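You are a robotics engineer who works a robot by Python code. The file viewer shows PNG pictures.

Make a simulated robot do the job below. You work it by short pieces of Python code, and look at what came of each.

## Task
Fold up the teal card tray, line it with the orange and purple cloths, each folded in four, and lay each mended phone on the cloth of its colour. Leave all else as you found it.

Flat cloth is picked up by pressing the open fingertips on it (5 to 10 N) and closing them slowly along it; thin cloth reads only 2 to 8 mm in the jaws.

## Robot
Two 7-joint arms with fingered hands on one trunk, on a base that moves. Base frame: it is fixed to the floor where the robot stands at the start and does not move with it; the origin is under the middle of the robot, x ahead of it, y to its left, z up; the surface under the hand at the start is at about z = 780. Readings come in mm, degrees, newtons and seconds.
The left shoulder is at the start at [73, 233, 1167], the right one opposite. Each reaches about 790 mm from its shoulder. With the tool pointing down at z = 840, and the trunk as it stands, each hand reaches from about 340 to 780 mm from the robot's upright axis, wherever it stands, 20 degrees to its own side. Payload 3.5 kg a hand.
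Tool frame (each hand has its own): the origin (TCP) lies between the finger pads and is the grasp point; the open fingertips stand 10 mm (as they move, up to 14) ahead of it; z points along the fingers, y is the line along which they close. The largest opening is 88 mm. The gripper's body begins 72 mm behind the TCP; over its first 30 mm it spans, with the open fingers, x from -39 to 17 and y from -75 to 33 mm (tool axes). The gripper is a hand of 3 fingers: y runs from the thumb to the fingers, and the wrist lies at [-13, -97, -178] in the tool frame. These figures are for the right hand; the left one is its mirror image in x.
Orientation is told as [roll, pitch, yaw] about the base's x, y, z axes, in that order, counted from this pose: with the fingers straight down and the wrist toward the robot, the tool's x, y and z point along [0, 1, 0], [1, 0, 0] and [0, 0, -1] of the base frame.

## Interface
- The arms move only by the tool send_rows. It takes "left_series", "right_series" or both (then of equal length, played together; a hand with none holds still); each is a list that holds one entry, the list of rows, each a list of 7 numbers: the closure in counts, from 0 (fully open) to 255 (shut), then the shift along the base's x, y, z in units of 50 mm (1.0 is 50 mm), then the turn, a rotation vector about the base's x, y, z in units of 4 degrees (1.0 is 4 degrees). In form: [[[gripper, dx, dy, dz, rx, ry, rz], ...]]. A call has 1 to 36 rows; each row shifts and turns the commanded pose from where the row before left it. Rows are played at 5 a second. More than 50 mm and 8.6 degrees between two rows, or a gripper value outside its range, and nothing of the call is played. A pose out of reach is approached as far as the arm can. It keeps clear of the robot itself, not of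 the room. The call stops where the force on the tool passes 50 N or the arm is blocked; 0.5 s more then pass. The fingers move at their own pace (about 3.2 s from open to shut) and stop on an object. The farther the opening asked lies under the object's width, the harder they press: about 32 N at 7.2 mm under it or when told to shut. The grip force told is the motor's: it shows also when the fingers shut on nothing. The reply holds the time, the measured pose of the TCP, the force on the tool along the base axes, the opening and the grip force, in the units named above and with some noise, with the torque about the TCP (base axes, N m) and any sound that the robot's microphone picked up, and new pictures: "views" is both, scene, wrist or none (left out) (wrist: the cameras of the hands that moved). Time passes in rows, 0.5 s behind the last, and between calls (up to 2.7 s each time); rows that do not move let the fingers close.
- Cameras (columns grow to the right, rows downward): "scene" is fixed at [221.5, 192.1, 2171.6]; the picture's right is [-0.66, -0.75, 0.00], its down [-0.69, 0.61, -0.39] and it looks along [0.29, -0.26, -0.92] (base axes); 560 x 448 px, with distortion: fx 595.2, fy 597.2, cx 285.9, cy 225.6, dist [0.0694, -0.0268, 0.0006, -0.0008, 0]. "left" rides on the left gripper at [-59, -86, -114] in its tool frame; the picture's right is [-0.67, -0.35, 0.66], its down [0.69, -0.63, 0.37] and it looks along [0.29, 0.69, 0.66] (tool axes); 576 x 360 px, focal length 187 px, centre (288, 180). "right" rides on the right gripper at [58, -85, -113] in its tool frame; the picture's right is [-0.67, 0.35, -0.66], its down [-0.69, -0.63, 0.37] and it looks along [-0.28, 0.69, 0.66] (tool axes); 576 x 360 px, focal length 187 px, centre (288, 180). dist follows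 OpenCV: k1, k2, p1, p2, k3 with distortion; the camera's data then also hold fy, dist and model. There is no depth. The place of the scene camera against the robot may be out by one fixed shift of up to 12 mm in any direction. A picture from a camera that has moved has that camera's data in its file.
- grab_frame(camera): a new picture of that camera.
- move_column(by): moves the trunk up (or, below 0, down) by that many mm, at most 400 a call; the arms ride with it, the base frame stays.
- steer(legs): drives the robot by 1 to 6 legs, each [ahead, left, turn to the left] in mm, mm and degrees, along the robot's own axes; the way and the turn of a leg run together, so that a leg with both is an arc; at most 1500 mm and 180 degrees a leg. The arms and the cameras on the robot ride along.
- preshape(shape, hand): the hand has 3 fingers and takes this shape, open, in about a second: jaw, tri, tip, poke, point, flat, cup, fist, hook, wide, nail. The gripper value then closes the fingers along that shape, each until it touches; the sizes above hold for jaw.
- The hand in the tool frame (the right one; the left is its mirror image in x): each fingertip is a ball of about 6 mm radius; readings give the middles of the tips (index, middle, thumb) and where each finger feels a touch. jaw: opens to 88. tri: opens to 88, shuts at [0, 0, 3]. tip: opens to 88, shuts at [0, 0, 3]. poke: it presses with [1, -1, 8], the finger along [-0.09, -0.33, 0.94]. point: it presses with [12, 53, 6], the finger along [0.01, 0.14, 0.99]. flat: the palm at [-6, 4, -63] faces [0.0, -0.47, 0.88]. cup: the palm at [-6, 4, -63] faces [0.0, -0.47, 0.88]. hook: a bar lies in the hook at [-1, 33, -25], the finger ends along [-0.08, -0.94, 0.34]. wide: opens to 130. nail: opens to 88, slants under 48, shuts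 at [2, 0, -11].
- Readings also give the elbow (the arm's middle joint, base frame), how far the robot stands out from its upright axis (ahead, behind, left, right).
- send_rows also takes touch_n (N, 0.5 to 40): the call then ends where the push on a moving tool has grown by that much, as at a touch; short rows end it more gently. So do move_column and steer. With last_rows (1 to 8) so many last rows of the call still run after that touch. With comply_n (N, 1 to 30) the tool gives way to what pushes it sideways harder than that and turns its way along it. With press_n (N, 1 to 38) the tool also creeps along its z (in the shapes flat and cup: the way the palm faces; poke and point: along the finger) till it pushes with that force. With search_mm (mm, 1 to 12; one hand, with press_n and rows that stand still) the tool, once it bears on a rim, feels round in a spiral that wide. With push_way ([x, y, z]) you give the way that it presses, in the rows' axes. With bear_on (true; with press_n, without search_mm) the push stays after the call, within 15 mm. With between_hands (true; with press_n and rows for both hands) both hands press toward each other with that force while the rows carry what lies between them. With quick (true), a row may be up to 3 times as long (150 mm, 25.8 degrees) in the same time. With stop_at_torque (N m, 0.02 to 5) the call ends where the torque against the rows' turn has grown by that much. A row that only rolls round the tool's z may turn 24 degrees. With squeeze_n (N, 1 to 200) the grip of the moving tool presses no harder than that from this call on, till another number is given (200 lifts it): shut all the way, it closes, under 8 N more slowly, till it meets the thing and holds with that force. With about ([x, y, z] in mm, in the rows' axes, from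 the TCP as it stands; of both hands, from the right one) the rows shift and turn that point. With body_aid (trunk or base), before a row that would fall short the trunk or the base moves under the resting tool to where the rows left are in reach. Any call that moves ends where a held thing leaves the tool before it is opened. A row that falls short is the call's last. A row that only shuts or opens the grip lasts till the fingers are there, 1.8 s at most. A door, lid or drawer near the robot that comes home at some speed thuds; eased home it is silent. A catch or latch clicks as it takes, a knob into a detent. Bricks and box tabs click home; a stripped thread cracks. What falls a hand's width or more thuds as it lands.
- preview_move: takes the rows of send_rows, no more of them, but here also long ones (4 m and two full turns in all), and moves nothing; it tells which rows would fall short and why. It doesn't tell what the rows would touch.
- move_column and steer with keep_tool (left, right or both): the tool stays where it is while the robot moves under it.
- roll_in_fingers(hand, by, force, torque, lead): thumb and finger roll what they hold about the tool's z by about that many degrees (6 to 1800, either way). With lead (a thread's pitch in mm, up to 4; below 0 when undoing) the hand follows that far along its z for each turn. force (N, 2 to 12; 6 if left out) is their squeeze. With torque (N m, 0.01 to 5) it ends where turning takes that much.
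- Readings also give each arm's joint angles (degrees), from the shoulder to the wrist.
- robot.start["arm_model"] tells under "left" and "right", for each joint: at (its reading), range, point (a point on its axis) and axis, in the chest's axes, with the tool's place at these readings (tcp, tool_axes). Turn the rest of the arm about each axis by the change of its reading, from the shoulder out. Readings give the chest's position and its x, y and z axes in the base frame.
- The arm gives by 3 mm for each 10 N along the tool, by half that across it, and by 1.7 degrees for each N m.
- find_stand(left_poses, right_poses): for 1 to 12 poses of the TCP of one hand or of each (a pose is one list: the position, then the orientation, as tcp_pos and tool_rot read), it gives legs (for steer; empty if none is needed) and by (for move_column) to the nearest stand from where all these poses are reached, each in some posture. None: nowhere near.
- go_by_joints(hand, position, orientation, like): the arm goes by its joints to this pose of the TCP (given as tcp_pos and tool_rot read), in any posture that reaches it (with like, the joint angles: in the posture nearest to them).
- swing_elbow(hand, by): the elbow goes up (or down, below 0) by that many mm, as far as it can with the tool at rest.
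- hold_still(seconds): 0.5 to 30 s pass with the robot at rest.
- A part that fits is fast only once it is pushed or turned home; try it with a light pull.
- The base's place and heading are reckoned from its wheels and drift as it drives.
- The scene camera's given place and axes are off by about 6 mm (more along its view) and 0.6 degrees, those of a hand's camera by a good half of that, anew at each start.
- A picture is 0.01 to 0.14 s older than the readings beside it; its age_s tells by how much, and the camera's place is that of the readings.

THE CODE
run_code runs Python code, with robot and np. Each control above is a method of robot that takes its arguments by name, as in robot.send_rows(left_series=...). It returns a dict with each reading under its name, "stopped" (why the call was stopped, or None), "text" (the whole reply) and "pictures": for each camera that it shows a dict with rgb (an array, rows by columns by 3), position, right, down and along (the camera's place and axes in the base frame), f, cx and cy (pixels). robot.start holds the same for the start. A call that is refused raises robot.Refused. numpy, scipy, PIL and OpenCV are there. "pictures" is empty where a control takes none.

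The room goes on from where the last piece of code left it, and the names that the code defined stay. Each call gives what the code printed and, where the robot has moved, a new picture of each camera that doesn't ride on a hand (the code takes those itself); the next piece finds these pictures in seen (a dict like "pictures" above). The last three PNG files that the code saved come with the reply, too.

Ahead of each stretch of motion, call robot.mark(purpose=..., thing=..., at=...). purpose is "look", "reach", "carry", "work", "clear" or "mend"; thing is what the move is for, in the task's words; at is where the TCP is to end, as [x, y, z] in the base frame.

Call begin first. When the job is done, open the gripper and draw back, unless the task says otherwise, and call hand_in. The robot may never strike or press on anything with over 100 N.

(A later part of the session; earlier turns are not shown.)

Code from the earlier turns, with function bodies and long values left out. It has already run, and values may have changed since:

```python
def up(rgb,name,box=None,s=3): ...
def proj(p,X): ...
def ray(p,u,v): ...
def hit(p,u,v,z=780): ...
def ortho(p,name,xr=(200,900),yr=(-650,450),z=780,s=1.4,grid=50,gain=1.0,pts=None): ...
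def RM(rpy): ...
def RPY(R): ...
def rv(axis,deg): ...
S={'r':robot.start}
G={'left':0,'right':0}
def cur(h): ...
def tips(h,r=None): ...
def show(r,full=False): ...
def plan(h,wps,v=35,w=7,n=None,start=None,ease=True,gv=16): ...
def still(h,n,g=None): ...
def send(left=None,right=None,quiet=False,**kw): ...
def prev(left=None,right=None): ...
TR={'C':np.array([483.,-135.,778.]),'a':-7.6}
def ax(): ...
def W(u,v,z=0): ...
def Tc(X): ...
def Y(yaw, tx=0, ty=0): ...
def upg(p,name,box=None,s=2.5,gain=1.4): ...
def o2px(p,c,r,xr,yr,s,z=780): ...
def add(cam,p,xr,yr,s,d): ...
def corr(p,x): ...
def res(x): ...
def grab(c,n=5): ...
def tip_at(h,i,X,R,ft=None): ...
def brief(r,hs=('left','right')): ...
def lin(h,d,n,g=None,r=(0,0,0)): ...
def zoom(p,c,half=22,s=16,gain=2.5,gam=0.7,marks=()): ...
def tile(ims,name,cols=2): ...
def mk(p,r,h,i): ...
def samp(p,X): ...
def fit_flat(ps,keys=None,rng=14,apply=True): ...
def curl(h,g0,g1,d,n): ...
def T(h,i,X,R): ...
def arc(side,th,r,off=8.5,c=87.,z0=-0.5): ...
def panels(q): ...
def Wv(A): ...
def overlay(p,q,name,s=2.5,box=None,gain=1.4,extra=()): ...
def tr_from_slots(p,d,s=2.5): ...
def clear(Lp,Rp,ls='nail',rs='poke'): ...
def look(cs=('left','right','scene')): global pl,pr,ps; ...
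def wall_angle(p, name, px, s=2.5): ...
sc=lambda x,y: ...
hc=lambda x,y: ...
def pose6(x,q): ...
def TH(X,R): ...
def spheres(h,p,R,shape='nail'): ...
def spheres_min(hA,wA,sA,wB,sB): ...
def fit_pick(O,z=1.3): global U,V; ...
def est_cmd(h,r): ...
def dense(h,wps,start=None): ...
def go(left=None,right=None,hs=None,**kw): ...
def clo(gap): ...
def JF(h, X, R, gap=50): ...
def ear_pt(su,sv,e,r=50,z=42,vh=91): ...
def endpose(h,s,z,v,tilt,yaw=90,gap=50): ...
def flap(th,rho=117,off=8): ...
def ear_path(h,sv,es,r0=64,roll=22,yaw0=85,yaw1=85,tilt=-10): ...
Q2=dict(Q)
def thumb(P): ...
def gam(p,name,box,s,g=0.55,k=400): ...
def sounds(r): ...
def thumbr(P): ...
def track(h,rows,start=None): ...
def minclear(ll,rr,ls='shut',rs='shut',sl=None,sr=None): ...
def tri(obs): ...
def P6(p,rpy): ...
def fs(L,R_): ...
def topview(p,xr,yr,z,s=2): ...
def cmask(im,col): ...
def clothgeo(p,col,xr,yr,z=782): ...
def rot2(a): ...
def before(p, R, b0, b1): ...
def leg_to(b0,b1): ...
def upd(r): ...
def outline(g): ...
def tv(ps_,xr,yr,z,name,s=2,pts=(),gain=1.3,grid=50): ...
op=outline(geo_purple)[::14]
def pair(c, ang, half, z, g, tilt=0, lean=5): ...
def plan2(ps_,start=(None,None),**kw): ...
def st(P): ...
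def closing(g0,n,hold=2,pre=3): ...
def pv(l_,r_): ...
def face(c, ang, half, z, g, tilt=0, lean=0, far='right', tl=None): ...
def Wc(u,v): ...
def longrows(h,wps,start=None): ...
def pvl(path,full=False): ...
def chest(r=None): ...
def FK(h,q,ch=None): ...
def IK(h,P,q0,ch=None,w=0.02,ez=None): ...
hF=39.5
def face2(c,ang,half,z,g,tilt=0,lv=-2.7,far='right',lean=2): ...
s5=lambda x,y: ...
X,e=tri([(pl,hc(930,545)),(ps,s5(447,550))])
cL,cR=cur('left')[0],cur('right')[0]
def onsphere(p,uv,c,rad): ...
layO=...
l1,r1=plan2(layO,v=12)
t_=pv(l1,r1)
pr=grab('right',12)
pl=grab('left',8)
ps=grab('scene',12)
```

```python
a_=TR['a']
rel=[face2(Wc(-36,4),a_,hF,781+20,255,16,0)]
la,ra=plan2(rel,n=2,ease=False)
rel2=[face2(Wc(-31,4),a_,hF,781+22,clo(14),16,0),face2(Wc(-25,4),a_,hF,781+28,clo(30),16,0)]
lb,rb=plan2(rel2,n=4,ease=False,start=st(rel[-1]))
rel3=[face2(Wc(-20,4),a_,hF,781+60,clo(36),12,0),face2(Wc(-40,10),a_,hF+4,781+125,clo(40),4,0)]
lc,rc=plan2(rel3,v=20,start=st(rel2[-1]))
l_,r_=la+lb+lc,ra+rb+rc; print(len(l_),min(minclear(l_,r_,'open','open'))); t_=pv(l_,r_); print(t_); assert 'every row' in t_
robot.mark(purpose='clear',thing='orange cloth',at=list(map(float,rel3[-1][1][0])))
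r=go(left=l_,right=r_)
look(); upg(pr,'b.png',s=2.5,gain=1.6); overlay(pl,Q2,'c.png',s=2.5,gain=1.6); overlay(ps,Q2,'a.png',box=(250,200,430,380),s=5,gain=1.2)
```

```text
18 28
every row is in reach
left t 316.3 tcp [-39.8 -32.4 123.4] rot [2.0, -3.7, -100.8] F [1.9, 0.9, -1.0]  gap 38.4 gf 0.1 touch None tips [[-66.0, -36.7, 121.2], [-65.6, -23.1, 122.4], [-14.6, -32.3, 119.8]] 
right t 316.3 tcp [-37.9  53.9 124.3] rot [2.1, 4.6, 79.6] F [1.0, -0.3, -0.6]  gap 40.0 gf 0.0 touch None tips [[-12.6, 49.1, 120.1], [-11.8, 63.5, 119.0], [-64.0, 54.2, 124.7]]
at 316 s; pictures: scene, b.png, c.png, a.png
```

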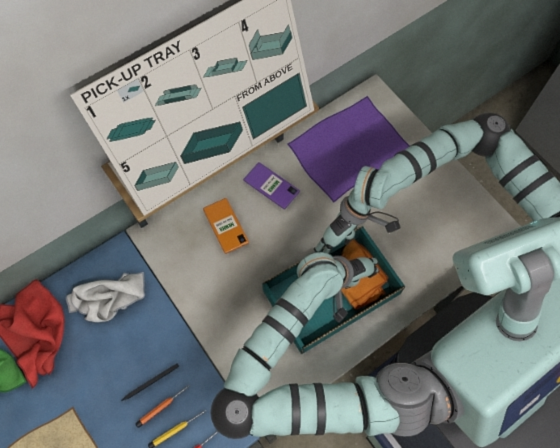

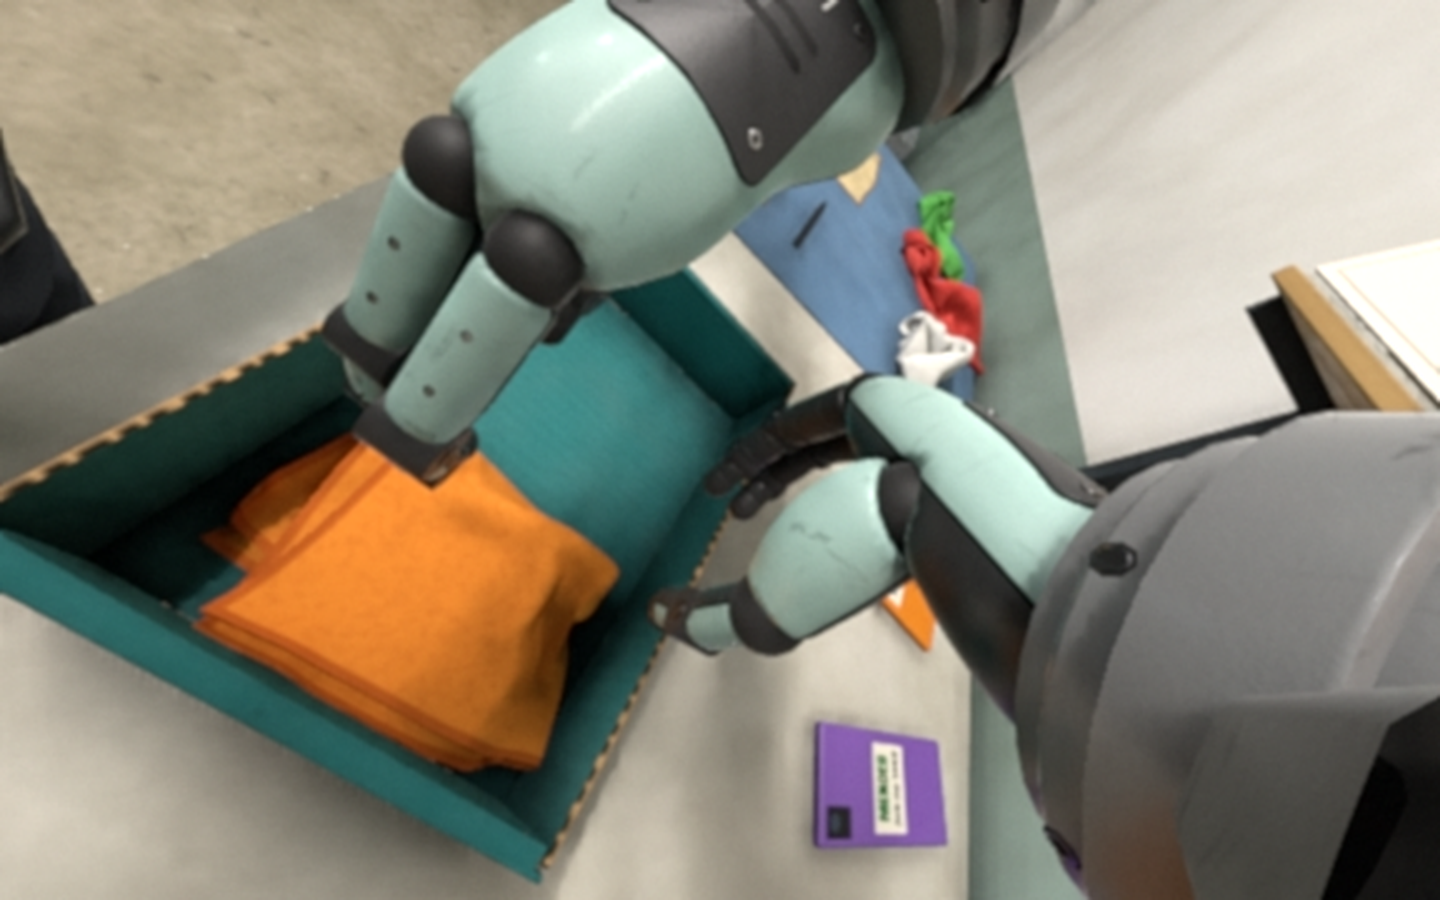

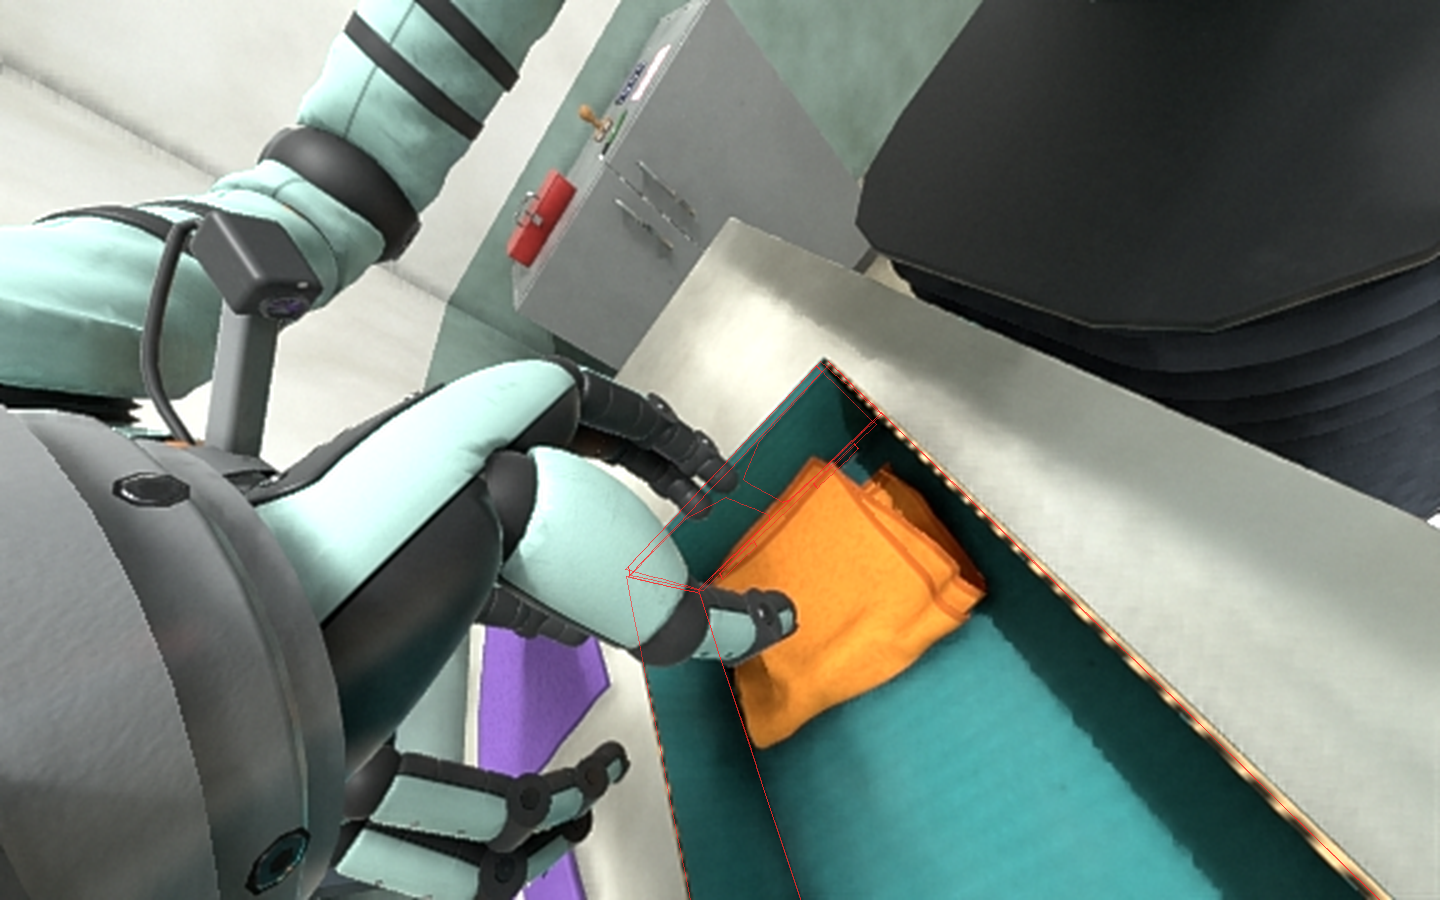

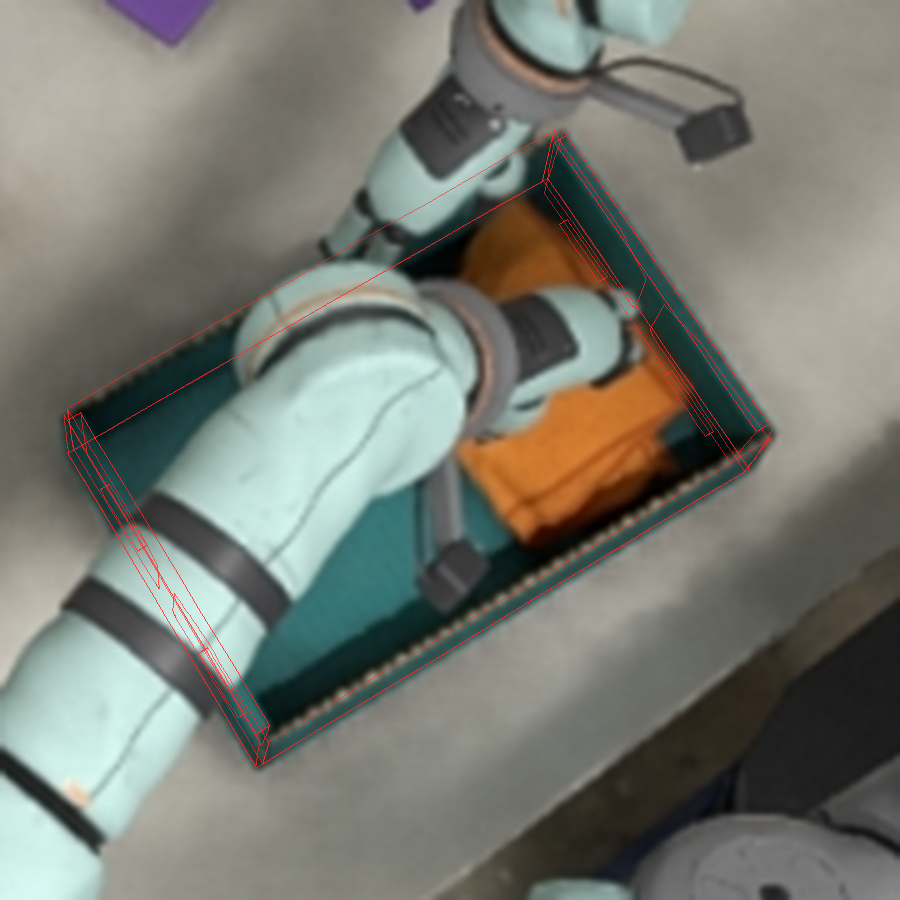

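```python
def shelf(h,P,shape='open'):
    c,rad=spheres(h,P[0],P[1],shape); rad=rad.copy(); rad[4]=72
    e=np.array([41,437.]); e/=np.linalg.norm(e); n=np.array([e[1],-e[0]])
    d=c[:,:2]-[716,-349]; a=-(d@n); b=np.maximum(-(d@e),d@e-439); zz=1058-c[:,2]
    return int((np.sqrt(np.maximum(a,0)**2+np.maximum(b,0)**2+np.maximum(zz,0)**2)-rad).min())
g=geo_purple
for b0 in(-113,117):
    k=abs(g['b']-b0)<12; print((g['c']+b0*g['e2']+g['e1']*(np.percentile(g['a'][k],0.5)+np.percentile(g['a'][k],99.5))/2))
g40=clo(41); cP=(704,-476); aP=-7.0; hP=112
A=pair(cP,aP,hP,792,g40,-2.7,2); print(A[0][0],A[1][0])
mid=((np.array([540,-285,905.]),RM([0,-2,-55]),g40),(np.array([590,-420,905.]),RM([2,-2,38]),g40))
pre=pair((692,-474),aP,hP,845,g40,-2.7,2)
B=[pair((702,-476),aP,hP,815,255,-3,2),pair((685,-478),aP,hP,865,255,-5,2),pair((665,-480),-8,hP,900,255,-8,2)]
C=[pair((640,-478),-8,hP,878,255,-10,2),pair((545,-475),-9,hP,858,255,-12,2),pair((510,-475),-9,hP,830,255,-14,2),pair((485,-475),-9,hP,796,255,-16,2)]
print(pvl([mid,pre,A]+B+C)); print([shelf('left',P[0]) for P in[mid,pre,A]+B],[shelf('right',P[1]) for P in[mid,pre,A]+B])
a=np.array(S['r']['left_joint angles']); b=np.array(S['r']['right_joint angles'])
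for P in [mid,pre,A]+B+C:
    a,ea=IK('left',P[0],a); b,eb=IK('right',P[1],b); print('  ',a.round(),round(ea,1),b.round(),round(eb,1))
```

```text
[ 690.7 -588. ]
[ 719.6 -359.8]
[ 717.6 -364.8  792. ] [ 690.4 -587.2  792. ]
every row is in reach
[158, 48, 65, 54, 57, 60] [129, 206, 221, 216, 210, 220]
   [ 92.  60. -60. 119.  95. -74.  54.] 0.0 [ 96.  64. -67. 108.  98. -65.  45.] 0.0
   [ 99.  28. -71.  72.  74. -84.  93.] 0.0 [ 89.  68. -70.  93.  78. -68.  77.] 0.0
   [ 96.  25. -73.  65.  68. -76.  90.] 0.0 [ 84.  64. -72.  88.  72. -62.  76.] 0.0
   [ 97.  26. -72.  67.  70. -79.  90.] 0.0 [ 86.  65. -71.  89.  74. -65.  76.] 0.0
   [101.  30. -71.  76.  74. -86.  96.] 0.0 [ 89.  71. -70.  97.  77. -69.  79.] 0.0
   [104.  32. -70.  83.  75. -91. 101.] 0.0 [ 91.  76. -68. 105.  77. -72.  84.] 0.0
   [101.  34. -72.  92.  71. -94. 109.] 0.0 [ 87.  79. -68. 113.  70. -71.  91.] 0.0
   [ 100.   35.  -77.  113.   73. -108.  131.] 0.0 [ 80.  91. -69. 136.  60. -76. 109.] 0.0
   [  98.   33.  -81.  118.   70. -116.  142.] 0.0 [ 73.  93. -71. 144.  48. -77. 118.] 0.0
   [  94.   30.  -85.  121.   66. -121.  150.] 0.0 [ 15.  48.  -6. 144.  46. -99.  78.] 1.4
at 316 s; pictures: scene
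```

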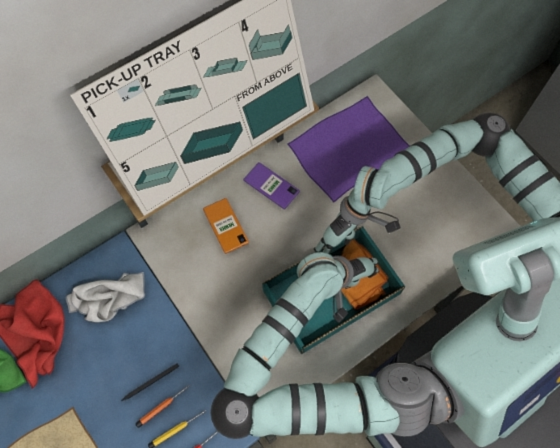

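```python
pre=pair((700,-475.5),aP,hP,825,g40,-2.7,2)
l_,r_=plan2([mid,pair((680,-470),aP,hP,875,g40,-2.7,2),pre],v=32,w=7.5); print(len(l_),min(minclear(l_,r_,'open','open')),min(shelf('left',P) for P in track('left',l_)),min(shelf('right',P) for P in track('right',r_))); t_=pv(l_,r_); print(t_); assert 'every row' in t_
assert min(minclear(l_,r_,'open','open'))>15
robot.mark(purpose='reach',thing='purple cloth',at=list(map(float,pre[1][0])))
r=go(left=l_,right=r_); print(r['left_joint angles'],r['right_joint angles'])
look(); tv([pl,pr],(570,850),(-660,-280),780.5,'a.png',2,op); upg(ps,'b.png',box=(250,200,430,380),s=5,gain=1.2)
```

```text
17 29 47 127
every row is in reach
left t 320.8 tcp [-142.7  299.3   42.3] rot [-1.9, -2.5, -7.1] F [0.9, 1.9, 2.5]  gap 40.4 gf 0.0 touch None tips [[-145.6, 325.8, 39.9], [-132.2, 325.6, 39.1], [-145.1, 271.9, 39.4]] 
right t 320.8 tcp [-366.5  313.1   42.3] rot [1.8, -2.3, -6.9] F [1.2, 0.8, 0.1]  gap 40.4 gf 0.0 touch None tips [[-360.2, 338.3, 41.2], [-374.6, 340.1, 40.2], [-369.5, 286.0, 39.5]] 
[101.9, 28.6, -78.0, 69.8, 75.3, -77.4, 92.4] [91.0, 66.8, -76.0, 91.2, 76.9, -64.5, 77.3]
at 321 s; pictures: scene, a.png, b.png
```

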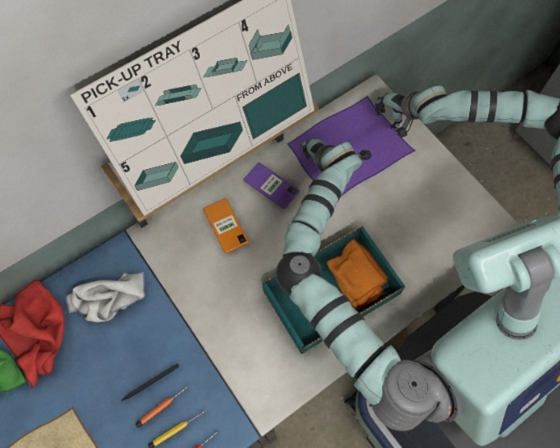

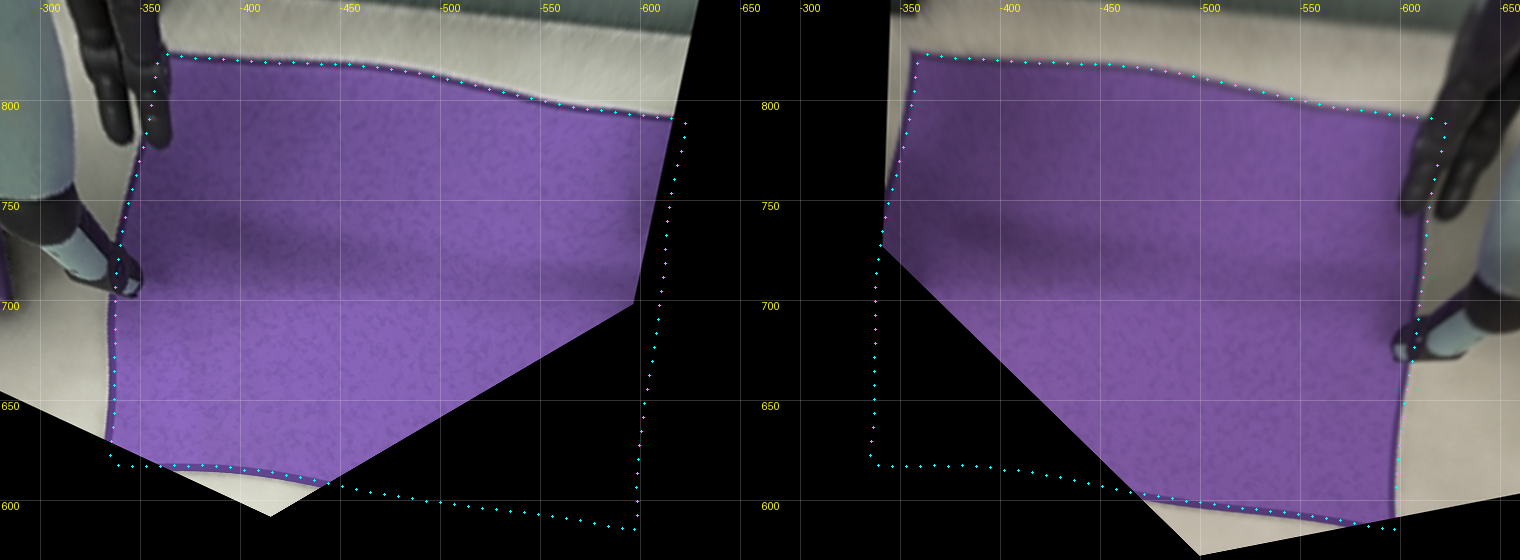

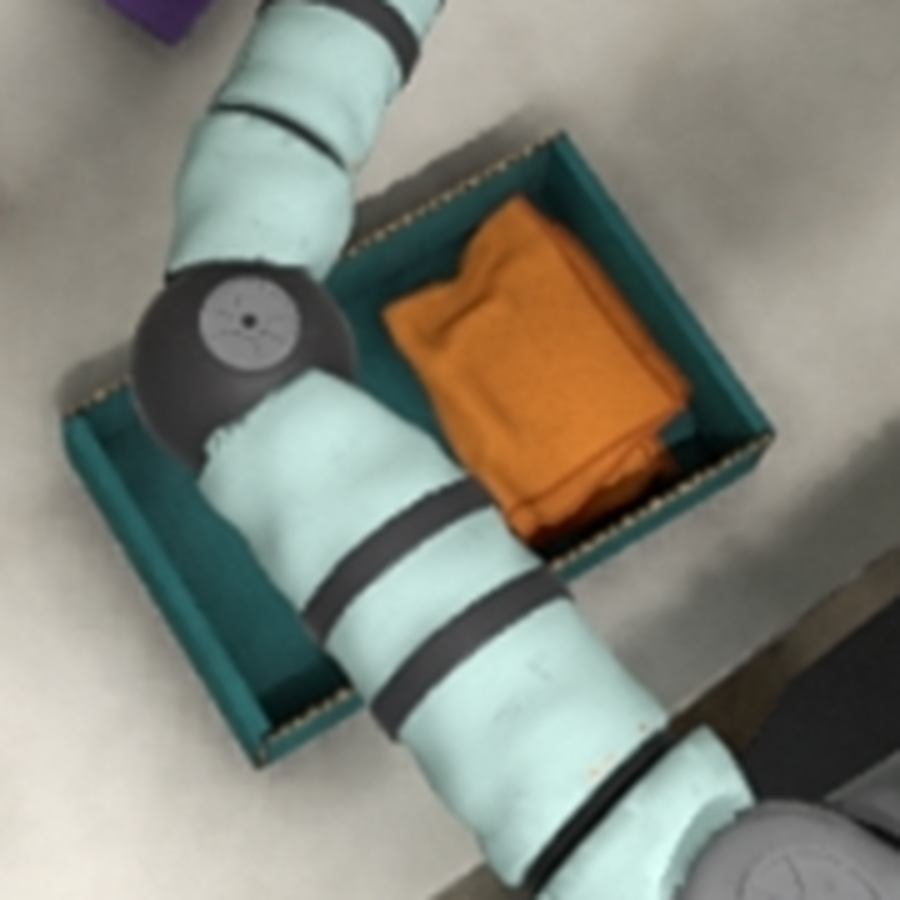

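```python
cP=(705,-472.7); aP=-7.1
A=pair(cP,aP,hP,792,g40,-2.7,2); print(A[0][0],A[1][0])
l0,r0=plan2([A],v=14); assert 'every row' in pv(l0,r0)
robot.mark(purpose='reach',thing='purple cloth',at=list(map(float,A[1][0])))
r=go(left=l0,right=r0)
rows=closing(G['left'],8,2,3)
robot.mark(purpose='work',thing='purple cloth: pinch its mid-line',at=[691,-584,789])
r=go(left=rows,right=rows,press_n=7,squeeze_n=20)
look(('left','right')); upg(pr,'a.png',s=2,gain=1.5)
if min(r['left_finger_gap'],r['right_finger_gap'])>1.5:
    B=[pair((705,-473),aP,hP,812,255,-2,2),pair((702,-478),aP,hP,860,255,-2,2),pair((692,-486),-8,hP,905,255,-2,2)]
    l1,r1=plan2(B,v=14); print(len(l1),min(shelf('left',P) for P in track('left',l1))); t_=pv(l1,r1); print(t_); assert 'every row' in t_
    robot.mark(purpose='work',thing='purple cloth: first fold',at=list(map(float,B[-1][1][0])))
    r=go(left=l1,right=r1)
    look(); upg(pr,'b.png',s=2.5,gain=1.6); upg(pl,'c.png',s=2.5,gain=1.6)
```

```text
[ 718.8 -361.6  792. ] [ 691.2 -583.8  792. ]
left t 322.1 tcp [-138.3  303.9    9.9] rot [-1.8, -2.5, -7.1] F [-0.5, 0.8, 1.8]  gap 40.4 gf 0.0 touch None tips [[-141.2, 330.3, 7.5], [-127.8, 330.1, 6.7], [-140.7, 276.5, 7.0]] 
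right t 322.1 tcp [-362.8  317.3   10.2] rot [1.8, -2.2, -6.9] F [1.9, 0.7, 0.7]  gap 40.6 gf 0.1 touch None tips [[-356.5, 342.5, 9.0], [-370.8, 344.3, 8.1], [-365.7, 290.2, 7.4]] 
left t 324.6 tcp [-138.8  304.7    8.6] rot [-1.9, -2.5, -7.1] F [3.0, 2.2, 8.6] [0.05, 1.95, 3.74] gap 34.0 gf 0.0 touch None tips [[-142.4, 332.3, 5.4], [-128.0, 328.1, 5.0], [-140.1, 283.2, 5.4]] 
right t 324.6 tcp [-362.5  317.7    8.9] rot [1.9, -2.6, -6.9] F [1.6, 1.5, 2.6] [1.65, 0.82, 4.6] gap 16.6 gf 2.1 touch None tips [[-356.5, 329.6, 7.5], [-370.0, 331.4, 6.3], [-362.7, 306.7, 7.6]] 
  >> ['stopped in row 5 (left hand): the held thing left the tool; the commanded pose is now the measured one']
11 31
every row is in reach
  cmd off by [ 0.5 -0.   3.5]
left t 328.1 tcp [-155.5  294.4  120.5] rot [-1.7, -2.1, -7.7] F [0.5, 2.2, -1.1]  gap 28.1 gf 0.0 touch None tips [[-159.2, 315.7, 117.6], [-145.5, 314.5, 118.6], [-157.7, 273.6, 116.5]] 
right t 328.1 tcp [-379.1  305.3  122.3] rot [2.1, -1.7, -7.8] F [0.9, -0.3, -0.7]  gap 0.8 gf 19.7 touch None tips [[-373.1, 305.5, 121.6], [-388.4, 312.4, 118.9], [-379.8, 308.3, 124.6]]
at 329 s; pictures: scene, a.png, b.png, c.png
```

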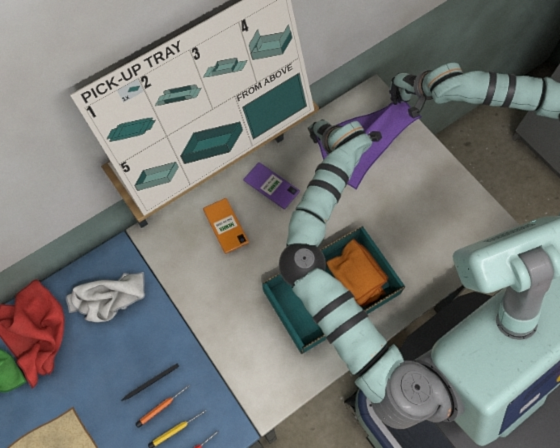

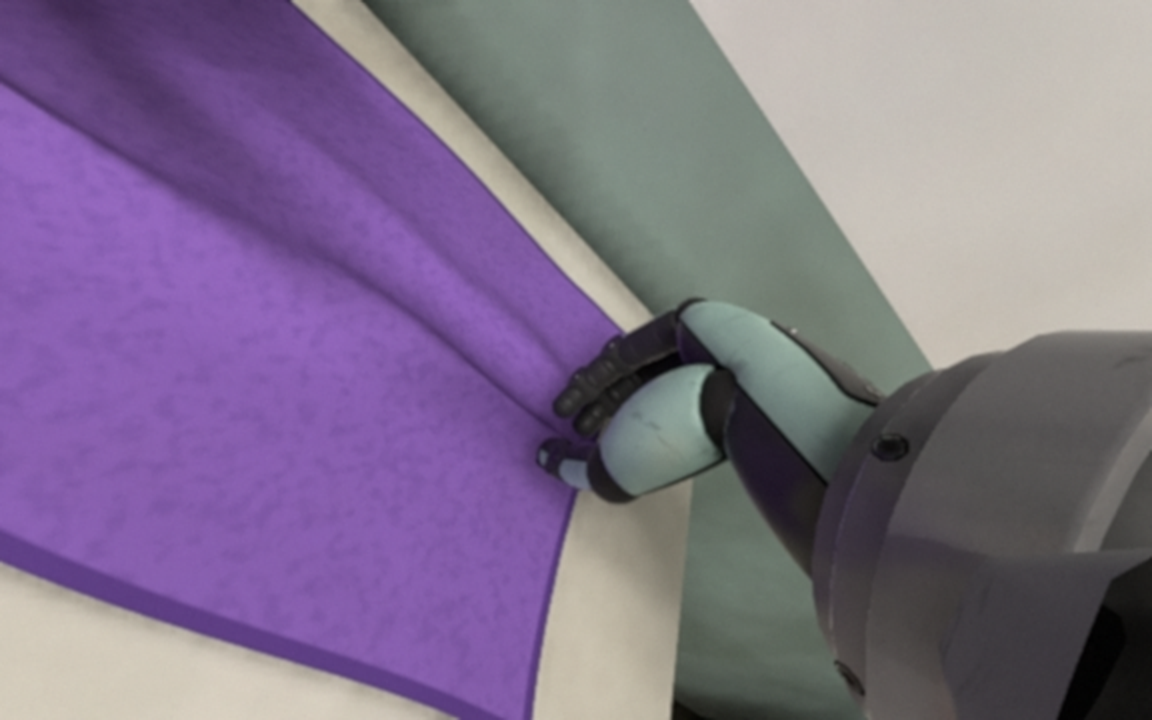

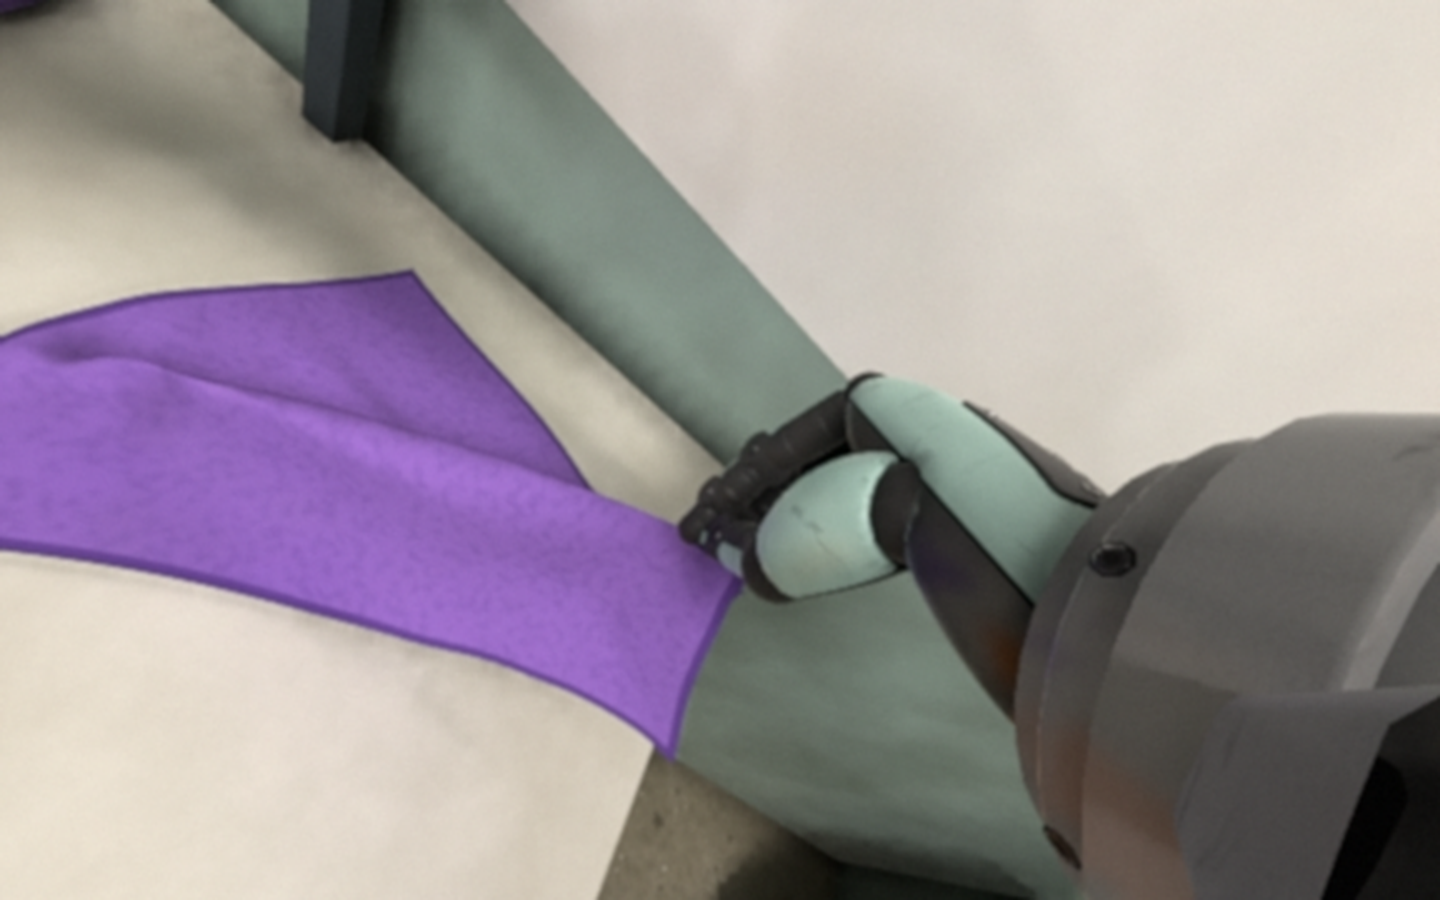

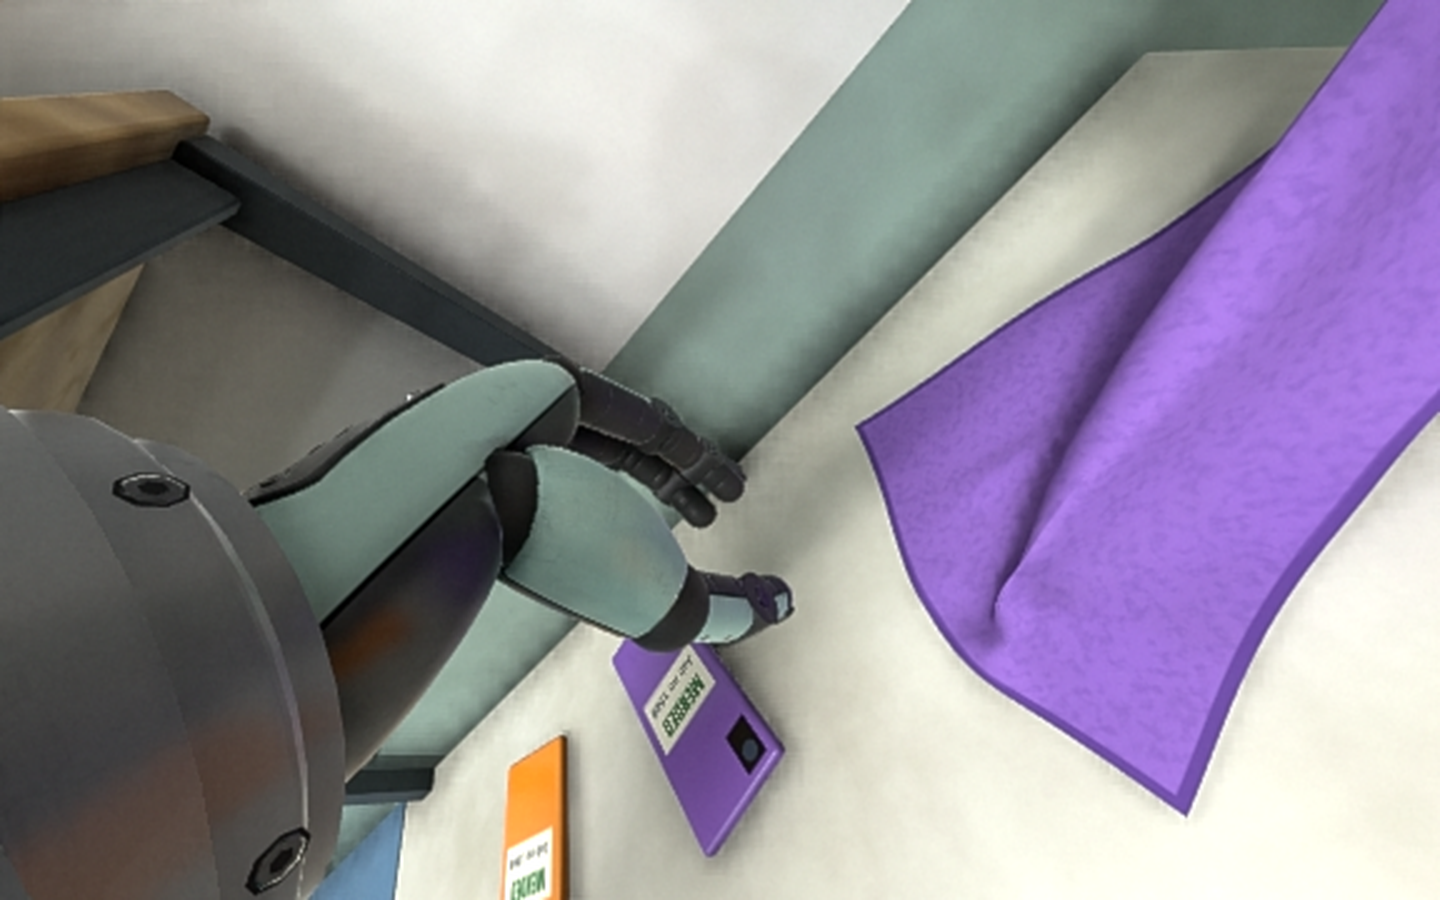

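```python
print(S['r']['text'])
cF_=hit(pl,*hc(857,427),780.5); cN_=hit(pl,*hc(1187,815),780.5); print(cF_,cN_,hit(pr,*hc(413,270),780.5),np.linalg.norm(cF_-cN_))
E=np.array([hit(pl,*hc(*q),780.5) for q in[(857,427),(875,480),(893,535),(912,585),(940,635),(975,672),(1020,700),(1075,735),(1130,772),(1187,815)]])
sl=np.r_[0,np.cumsum(np.linalg.norm(np.diff(E,axis=0),axis=1))]; print(sl[-1],[np.interp(sl[-1]/2,sl,E[:,i]) for i in(0,1)])
print(hit(pl,*hc(995,625),783),tri([(pl,hc(1000,598)),(pr,hc(75,357))]))
tv([pl,pr],(570,850),(-660,-280),780.5,'a.png',2,op)
```

```text
t: 328.1
left_tcp_pos: [707.5, -375.6, 901.5]
left_tool_rot: [-1.7, -2.1, -7.7]
left_force: [0.5, 2.2, -1.1]
left_wrist_torque: [-0.27, -0.05, -0.1]
left_finger_gap: 28.1
left_grasp_force: 0.0
left_shape: jaw
left_fingertips: [[-4.6, 20.9, 3.8], [9.1, 20.5, 2.4], [-1.0, -21.0, 3.3]]
left_joint angles: [109.5, 29.6, -75.3, 69.9, 85.2, -84.8, 91.4]
left_elbow: [470.0, -87.0, 1072.0]
right_tcp_pos: [676.8, -597.3, 903.3]
right_tool_rot: [2.1, -1.7, -7.8]
right_force: [0.9, -0.3, -0.7]
right_wrist_torque: [0.0, 0.02, 0.06]
right_finger_gap: 0.8
right_grasp_force: 19.7
right_shape: jaw
right_fingertips: [[6.0, 0.5, 0.9], [-9.8, 6.5, 3.2], [-0.8, 3.0, -2.2]]
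right_joint angles: [97.3, 71.8, -72.1, 93.3, 88.8, -74.0, 75.2]
right_elbow: [327.0, -757.0, 1079.0]
left joints allow a turn about the tool's z of: [80.0, -50.0]
right joints allow a turn about the tool's z of: [100.0, -100.0]
trunk travel left (down, up): [-122.0, 333.0]
robot x, y, heading: [32.2, -288.6, -4.8]
stands out: [730.0, 260.0, 310.0, 510.0]
chest position: [92.0, -293.6, 1034.3]
chest axes: [[0.953, -0.0807, -0.292], [0.0847, 0.9964, 0.0011], [0.2909, -0.0258, 0.9564]]
[ 798.9 -434.1  780.5] [ 603.  -401.4  780.5] [ 800.9 -433.   780.5] 198.57953463969278
209.3495885617109 [np.float64(704.5308375299293), np.float64(-389.0281911653624)]
[ 673.6 -403.9  783. ] (array([ 666.9, -413.9,  812.4]), [array([3.6, 3.7]), array([ 5.8, -3.2])])
at 329 s; pictures: a.png
```

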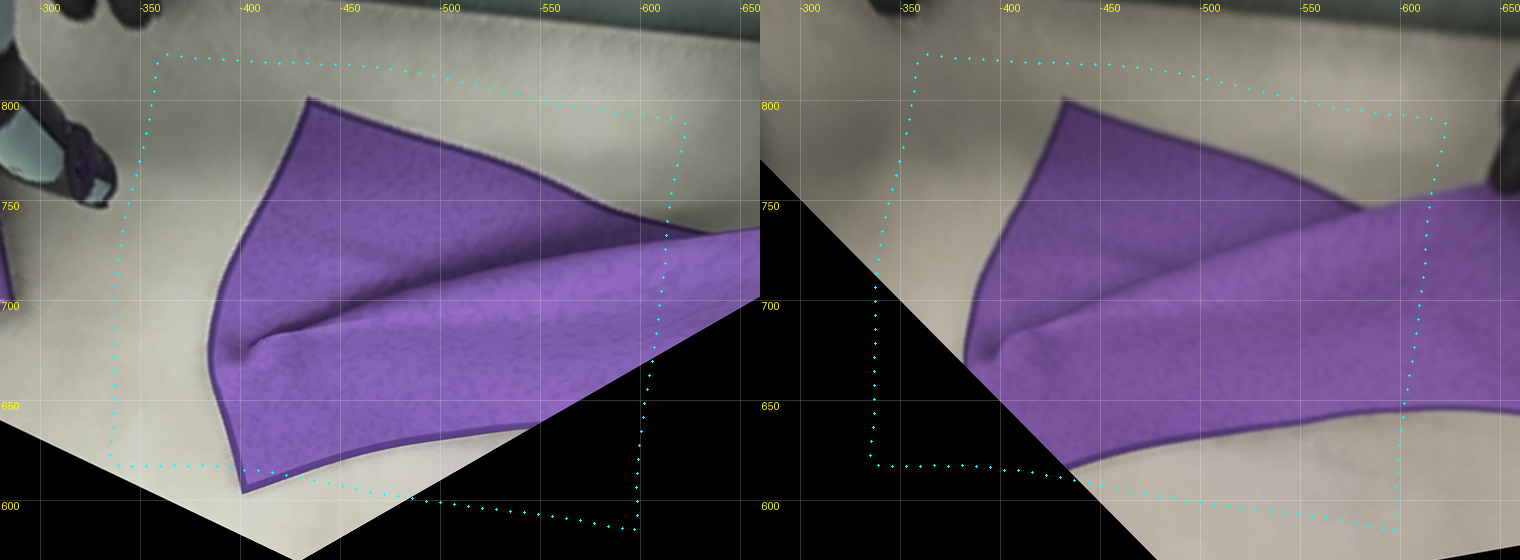

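```python
gq=clo(39); Rq=RM([0,0,-14])@rv([1,0,0],-2.7)@rv([0,1,0],-2)
Lw=[(np.array([701,-402,840.]),Rq,gq),(np.array([699,-411,793.]),Rq,gq)]
ll=plan('left',Lw,v=18,gv=255); ll[0][0]=ll[1][0]=clo(36)
print(len(ll),min(minclear(ll,still('right',1),'open','shut'))); assert 'every row' in prev(left=ll)['text']
robot.mark(purpose='mend',thing='purple cloth: pinch its left end again',at=[699,-411,789])
r=go(left=ll)
r=go(left=closing(G['left'],11,2,3),press_n=7,squeeze_n=20,hs=['left','right'])
look(); upg(pl,'c.png',s=2.5,gain=1.6); upg(pr,'b.png',s=2,gain=1.6)
```

```text
9 53
every row is in reach
left fingertips at the last pose, as now bent (base frame): [[718.0, -420.0, 790.0], [722.0, -407.0, 791.0], [679.0, -405.0, 789.0]]
left t 333.2 tcp [-191.   292.7   11.6] rot [-2.2, -2.7, -14.2] F [1.0, 1.1, 1.2]  gap 36.4 gf 0.1 touch None tips [[-197.4, 317.6, 9.8], [-183.7, 318.0, 9.8], [-189.4, 266.7, 7.3]] 
left t 338.8 tcp [-192.1  292.9    7.3] rot [-2.4, -2.9, -14.2] F [2.1, 3.8, 8.4] [1.37, 1.78, 5.91] gap 5.4 gf 20.3 touch None tips [[-195.7, 302.0, 4.9], [-183.4, 299.0, 6.0], [-192.0, 292.0, 7.0]] 
right t 338.8 tcp [-379.3  305.   122.5] rot [2.1, -1.7, -7.8] F [1.3, 0.4, -0.2] [0.93, 0.23, -0.42] gap 0.8 gf 19.6 touch None tips [[-373.2, 305.2, 121.8], [-389.0, 311.3, 120.6], [-380.0, 308.0, 124.8]]
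at 340 s; pictures: scene, c.png, b.png
```

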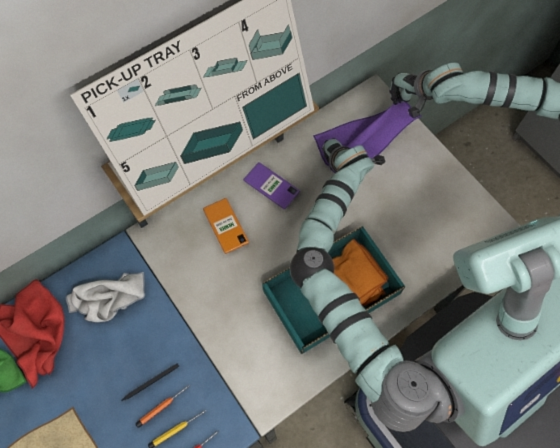

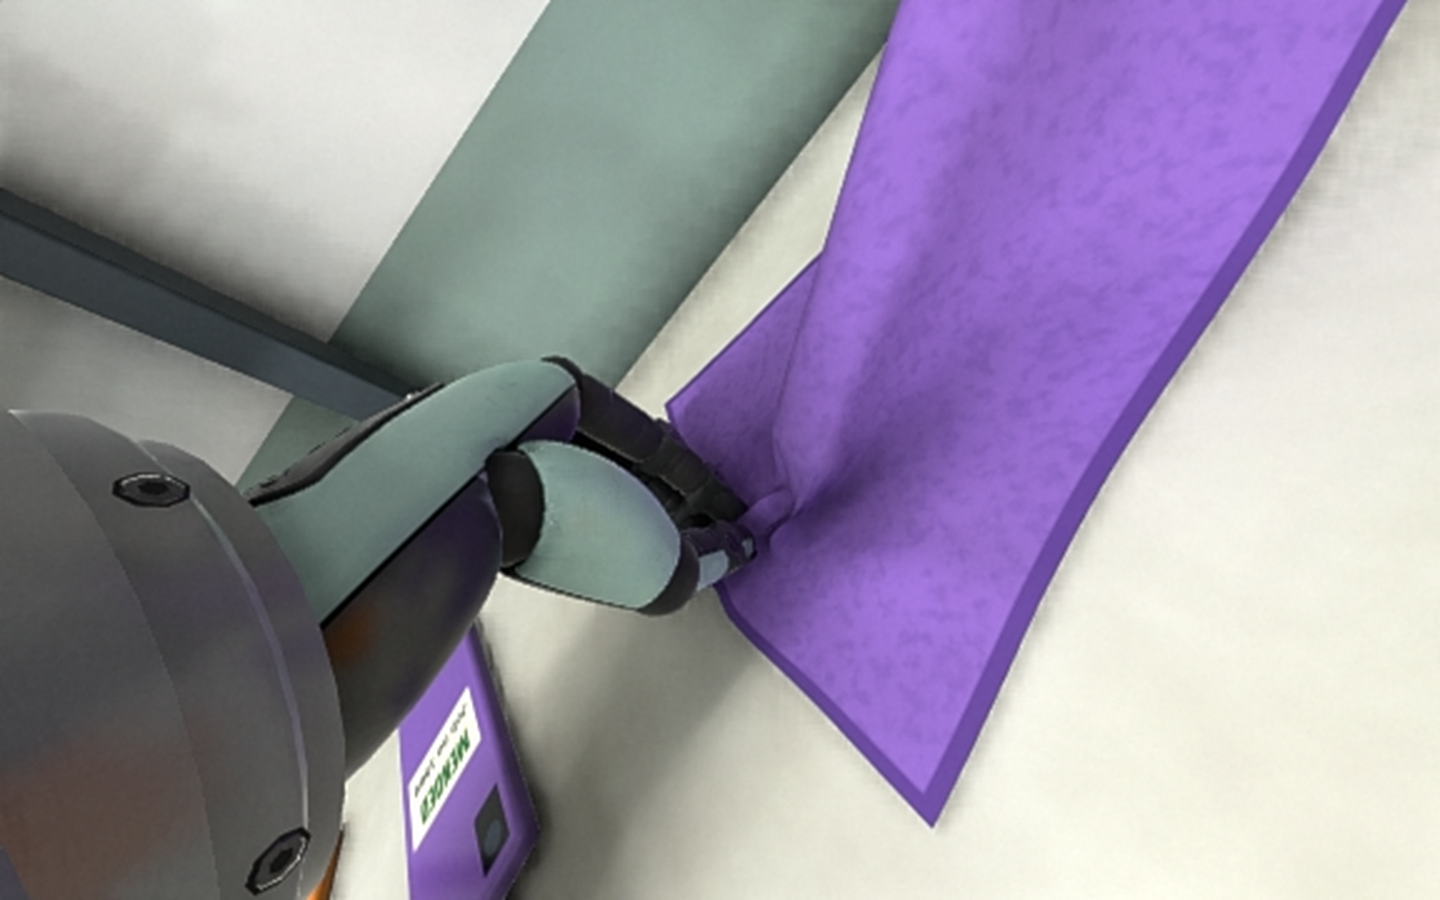

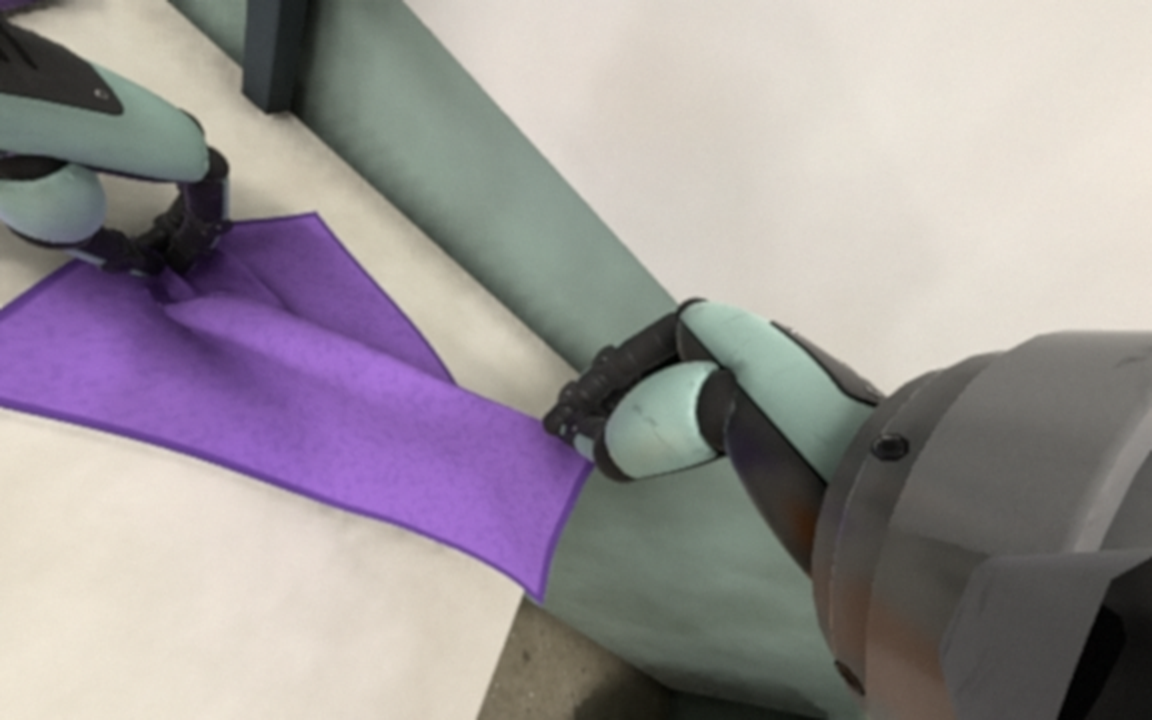

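```python
pRt=cur('right')[0]; Lw=[]
for z,yw in[(812,-13),(850,-11),(882,-9),(904,-8)]:
    dd=np.sqrt(221**2-(903-z)**2); Lw.append((np.array([pRt[0]+dd*np.sin(np.radians(7.5)),pRt[1]+dd*np.cos(np.radians(7.5)),z]),RM([0,0,yw])@rv([1,0,0],-2)@rv([0,1,0],-2),255))
ll=plan('left',Lw,v=14); print(len(ll),min(shelf('left',P) for P in track('left',ll))); assert 'every row' in prev(left=ll)['text']
robot.mark(purpose='work',thing='purple cloth: first fold',at=list(map(float,Lw[-1][0])))
r=go(left=ll,hs=['left','right'])
look(); upg(pl,'c.png',s=2.5,gain=1.6); upg(pr,'b.png',s=2.5,gain=1.6); upg(ps,'a.png',box=(280,60,460,210),s=5,gain=1.2)
```

```text
11 33
every row is in reach
left fingertips at the last pose, as now bent (base frame): [[713.0, -381.0, 902.0], [712.0, -369.0, 902.0], [705.0, -378.0, 903.0]]
left t 342.8 tcp [-157.6  292.9  122.3] rot [-1.8, -1.7, -8.4] F [1.3, 1.1, -0.3]  gap 4.2 gf 19.9 touch None tips [[-160.2, 301.4, 119.5], [-148.9, 297.4, 119.7], [-158.2, 293.1, 122.5]] 
right t 342.8 tcp [-379.3  305.5  122.2] rot [2.1, -1.7, -7.8] F [0.9, 0.5, 0.8]  gap 0.8 gf 20.2 touch None tips [[-373.2, 305.7, 121.5], [-389.0, 311.8, 120.3], [-380.0, 308.5, 124.5]]
at 344 s; pictures: scene, c.png, b.png, a.png
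```

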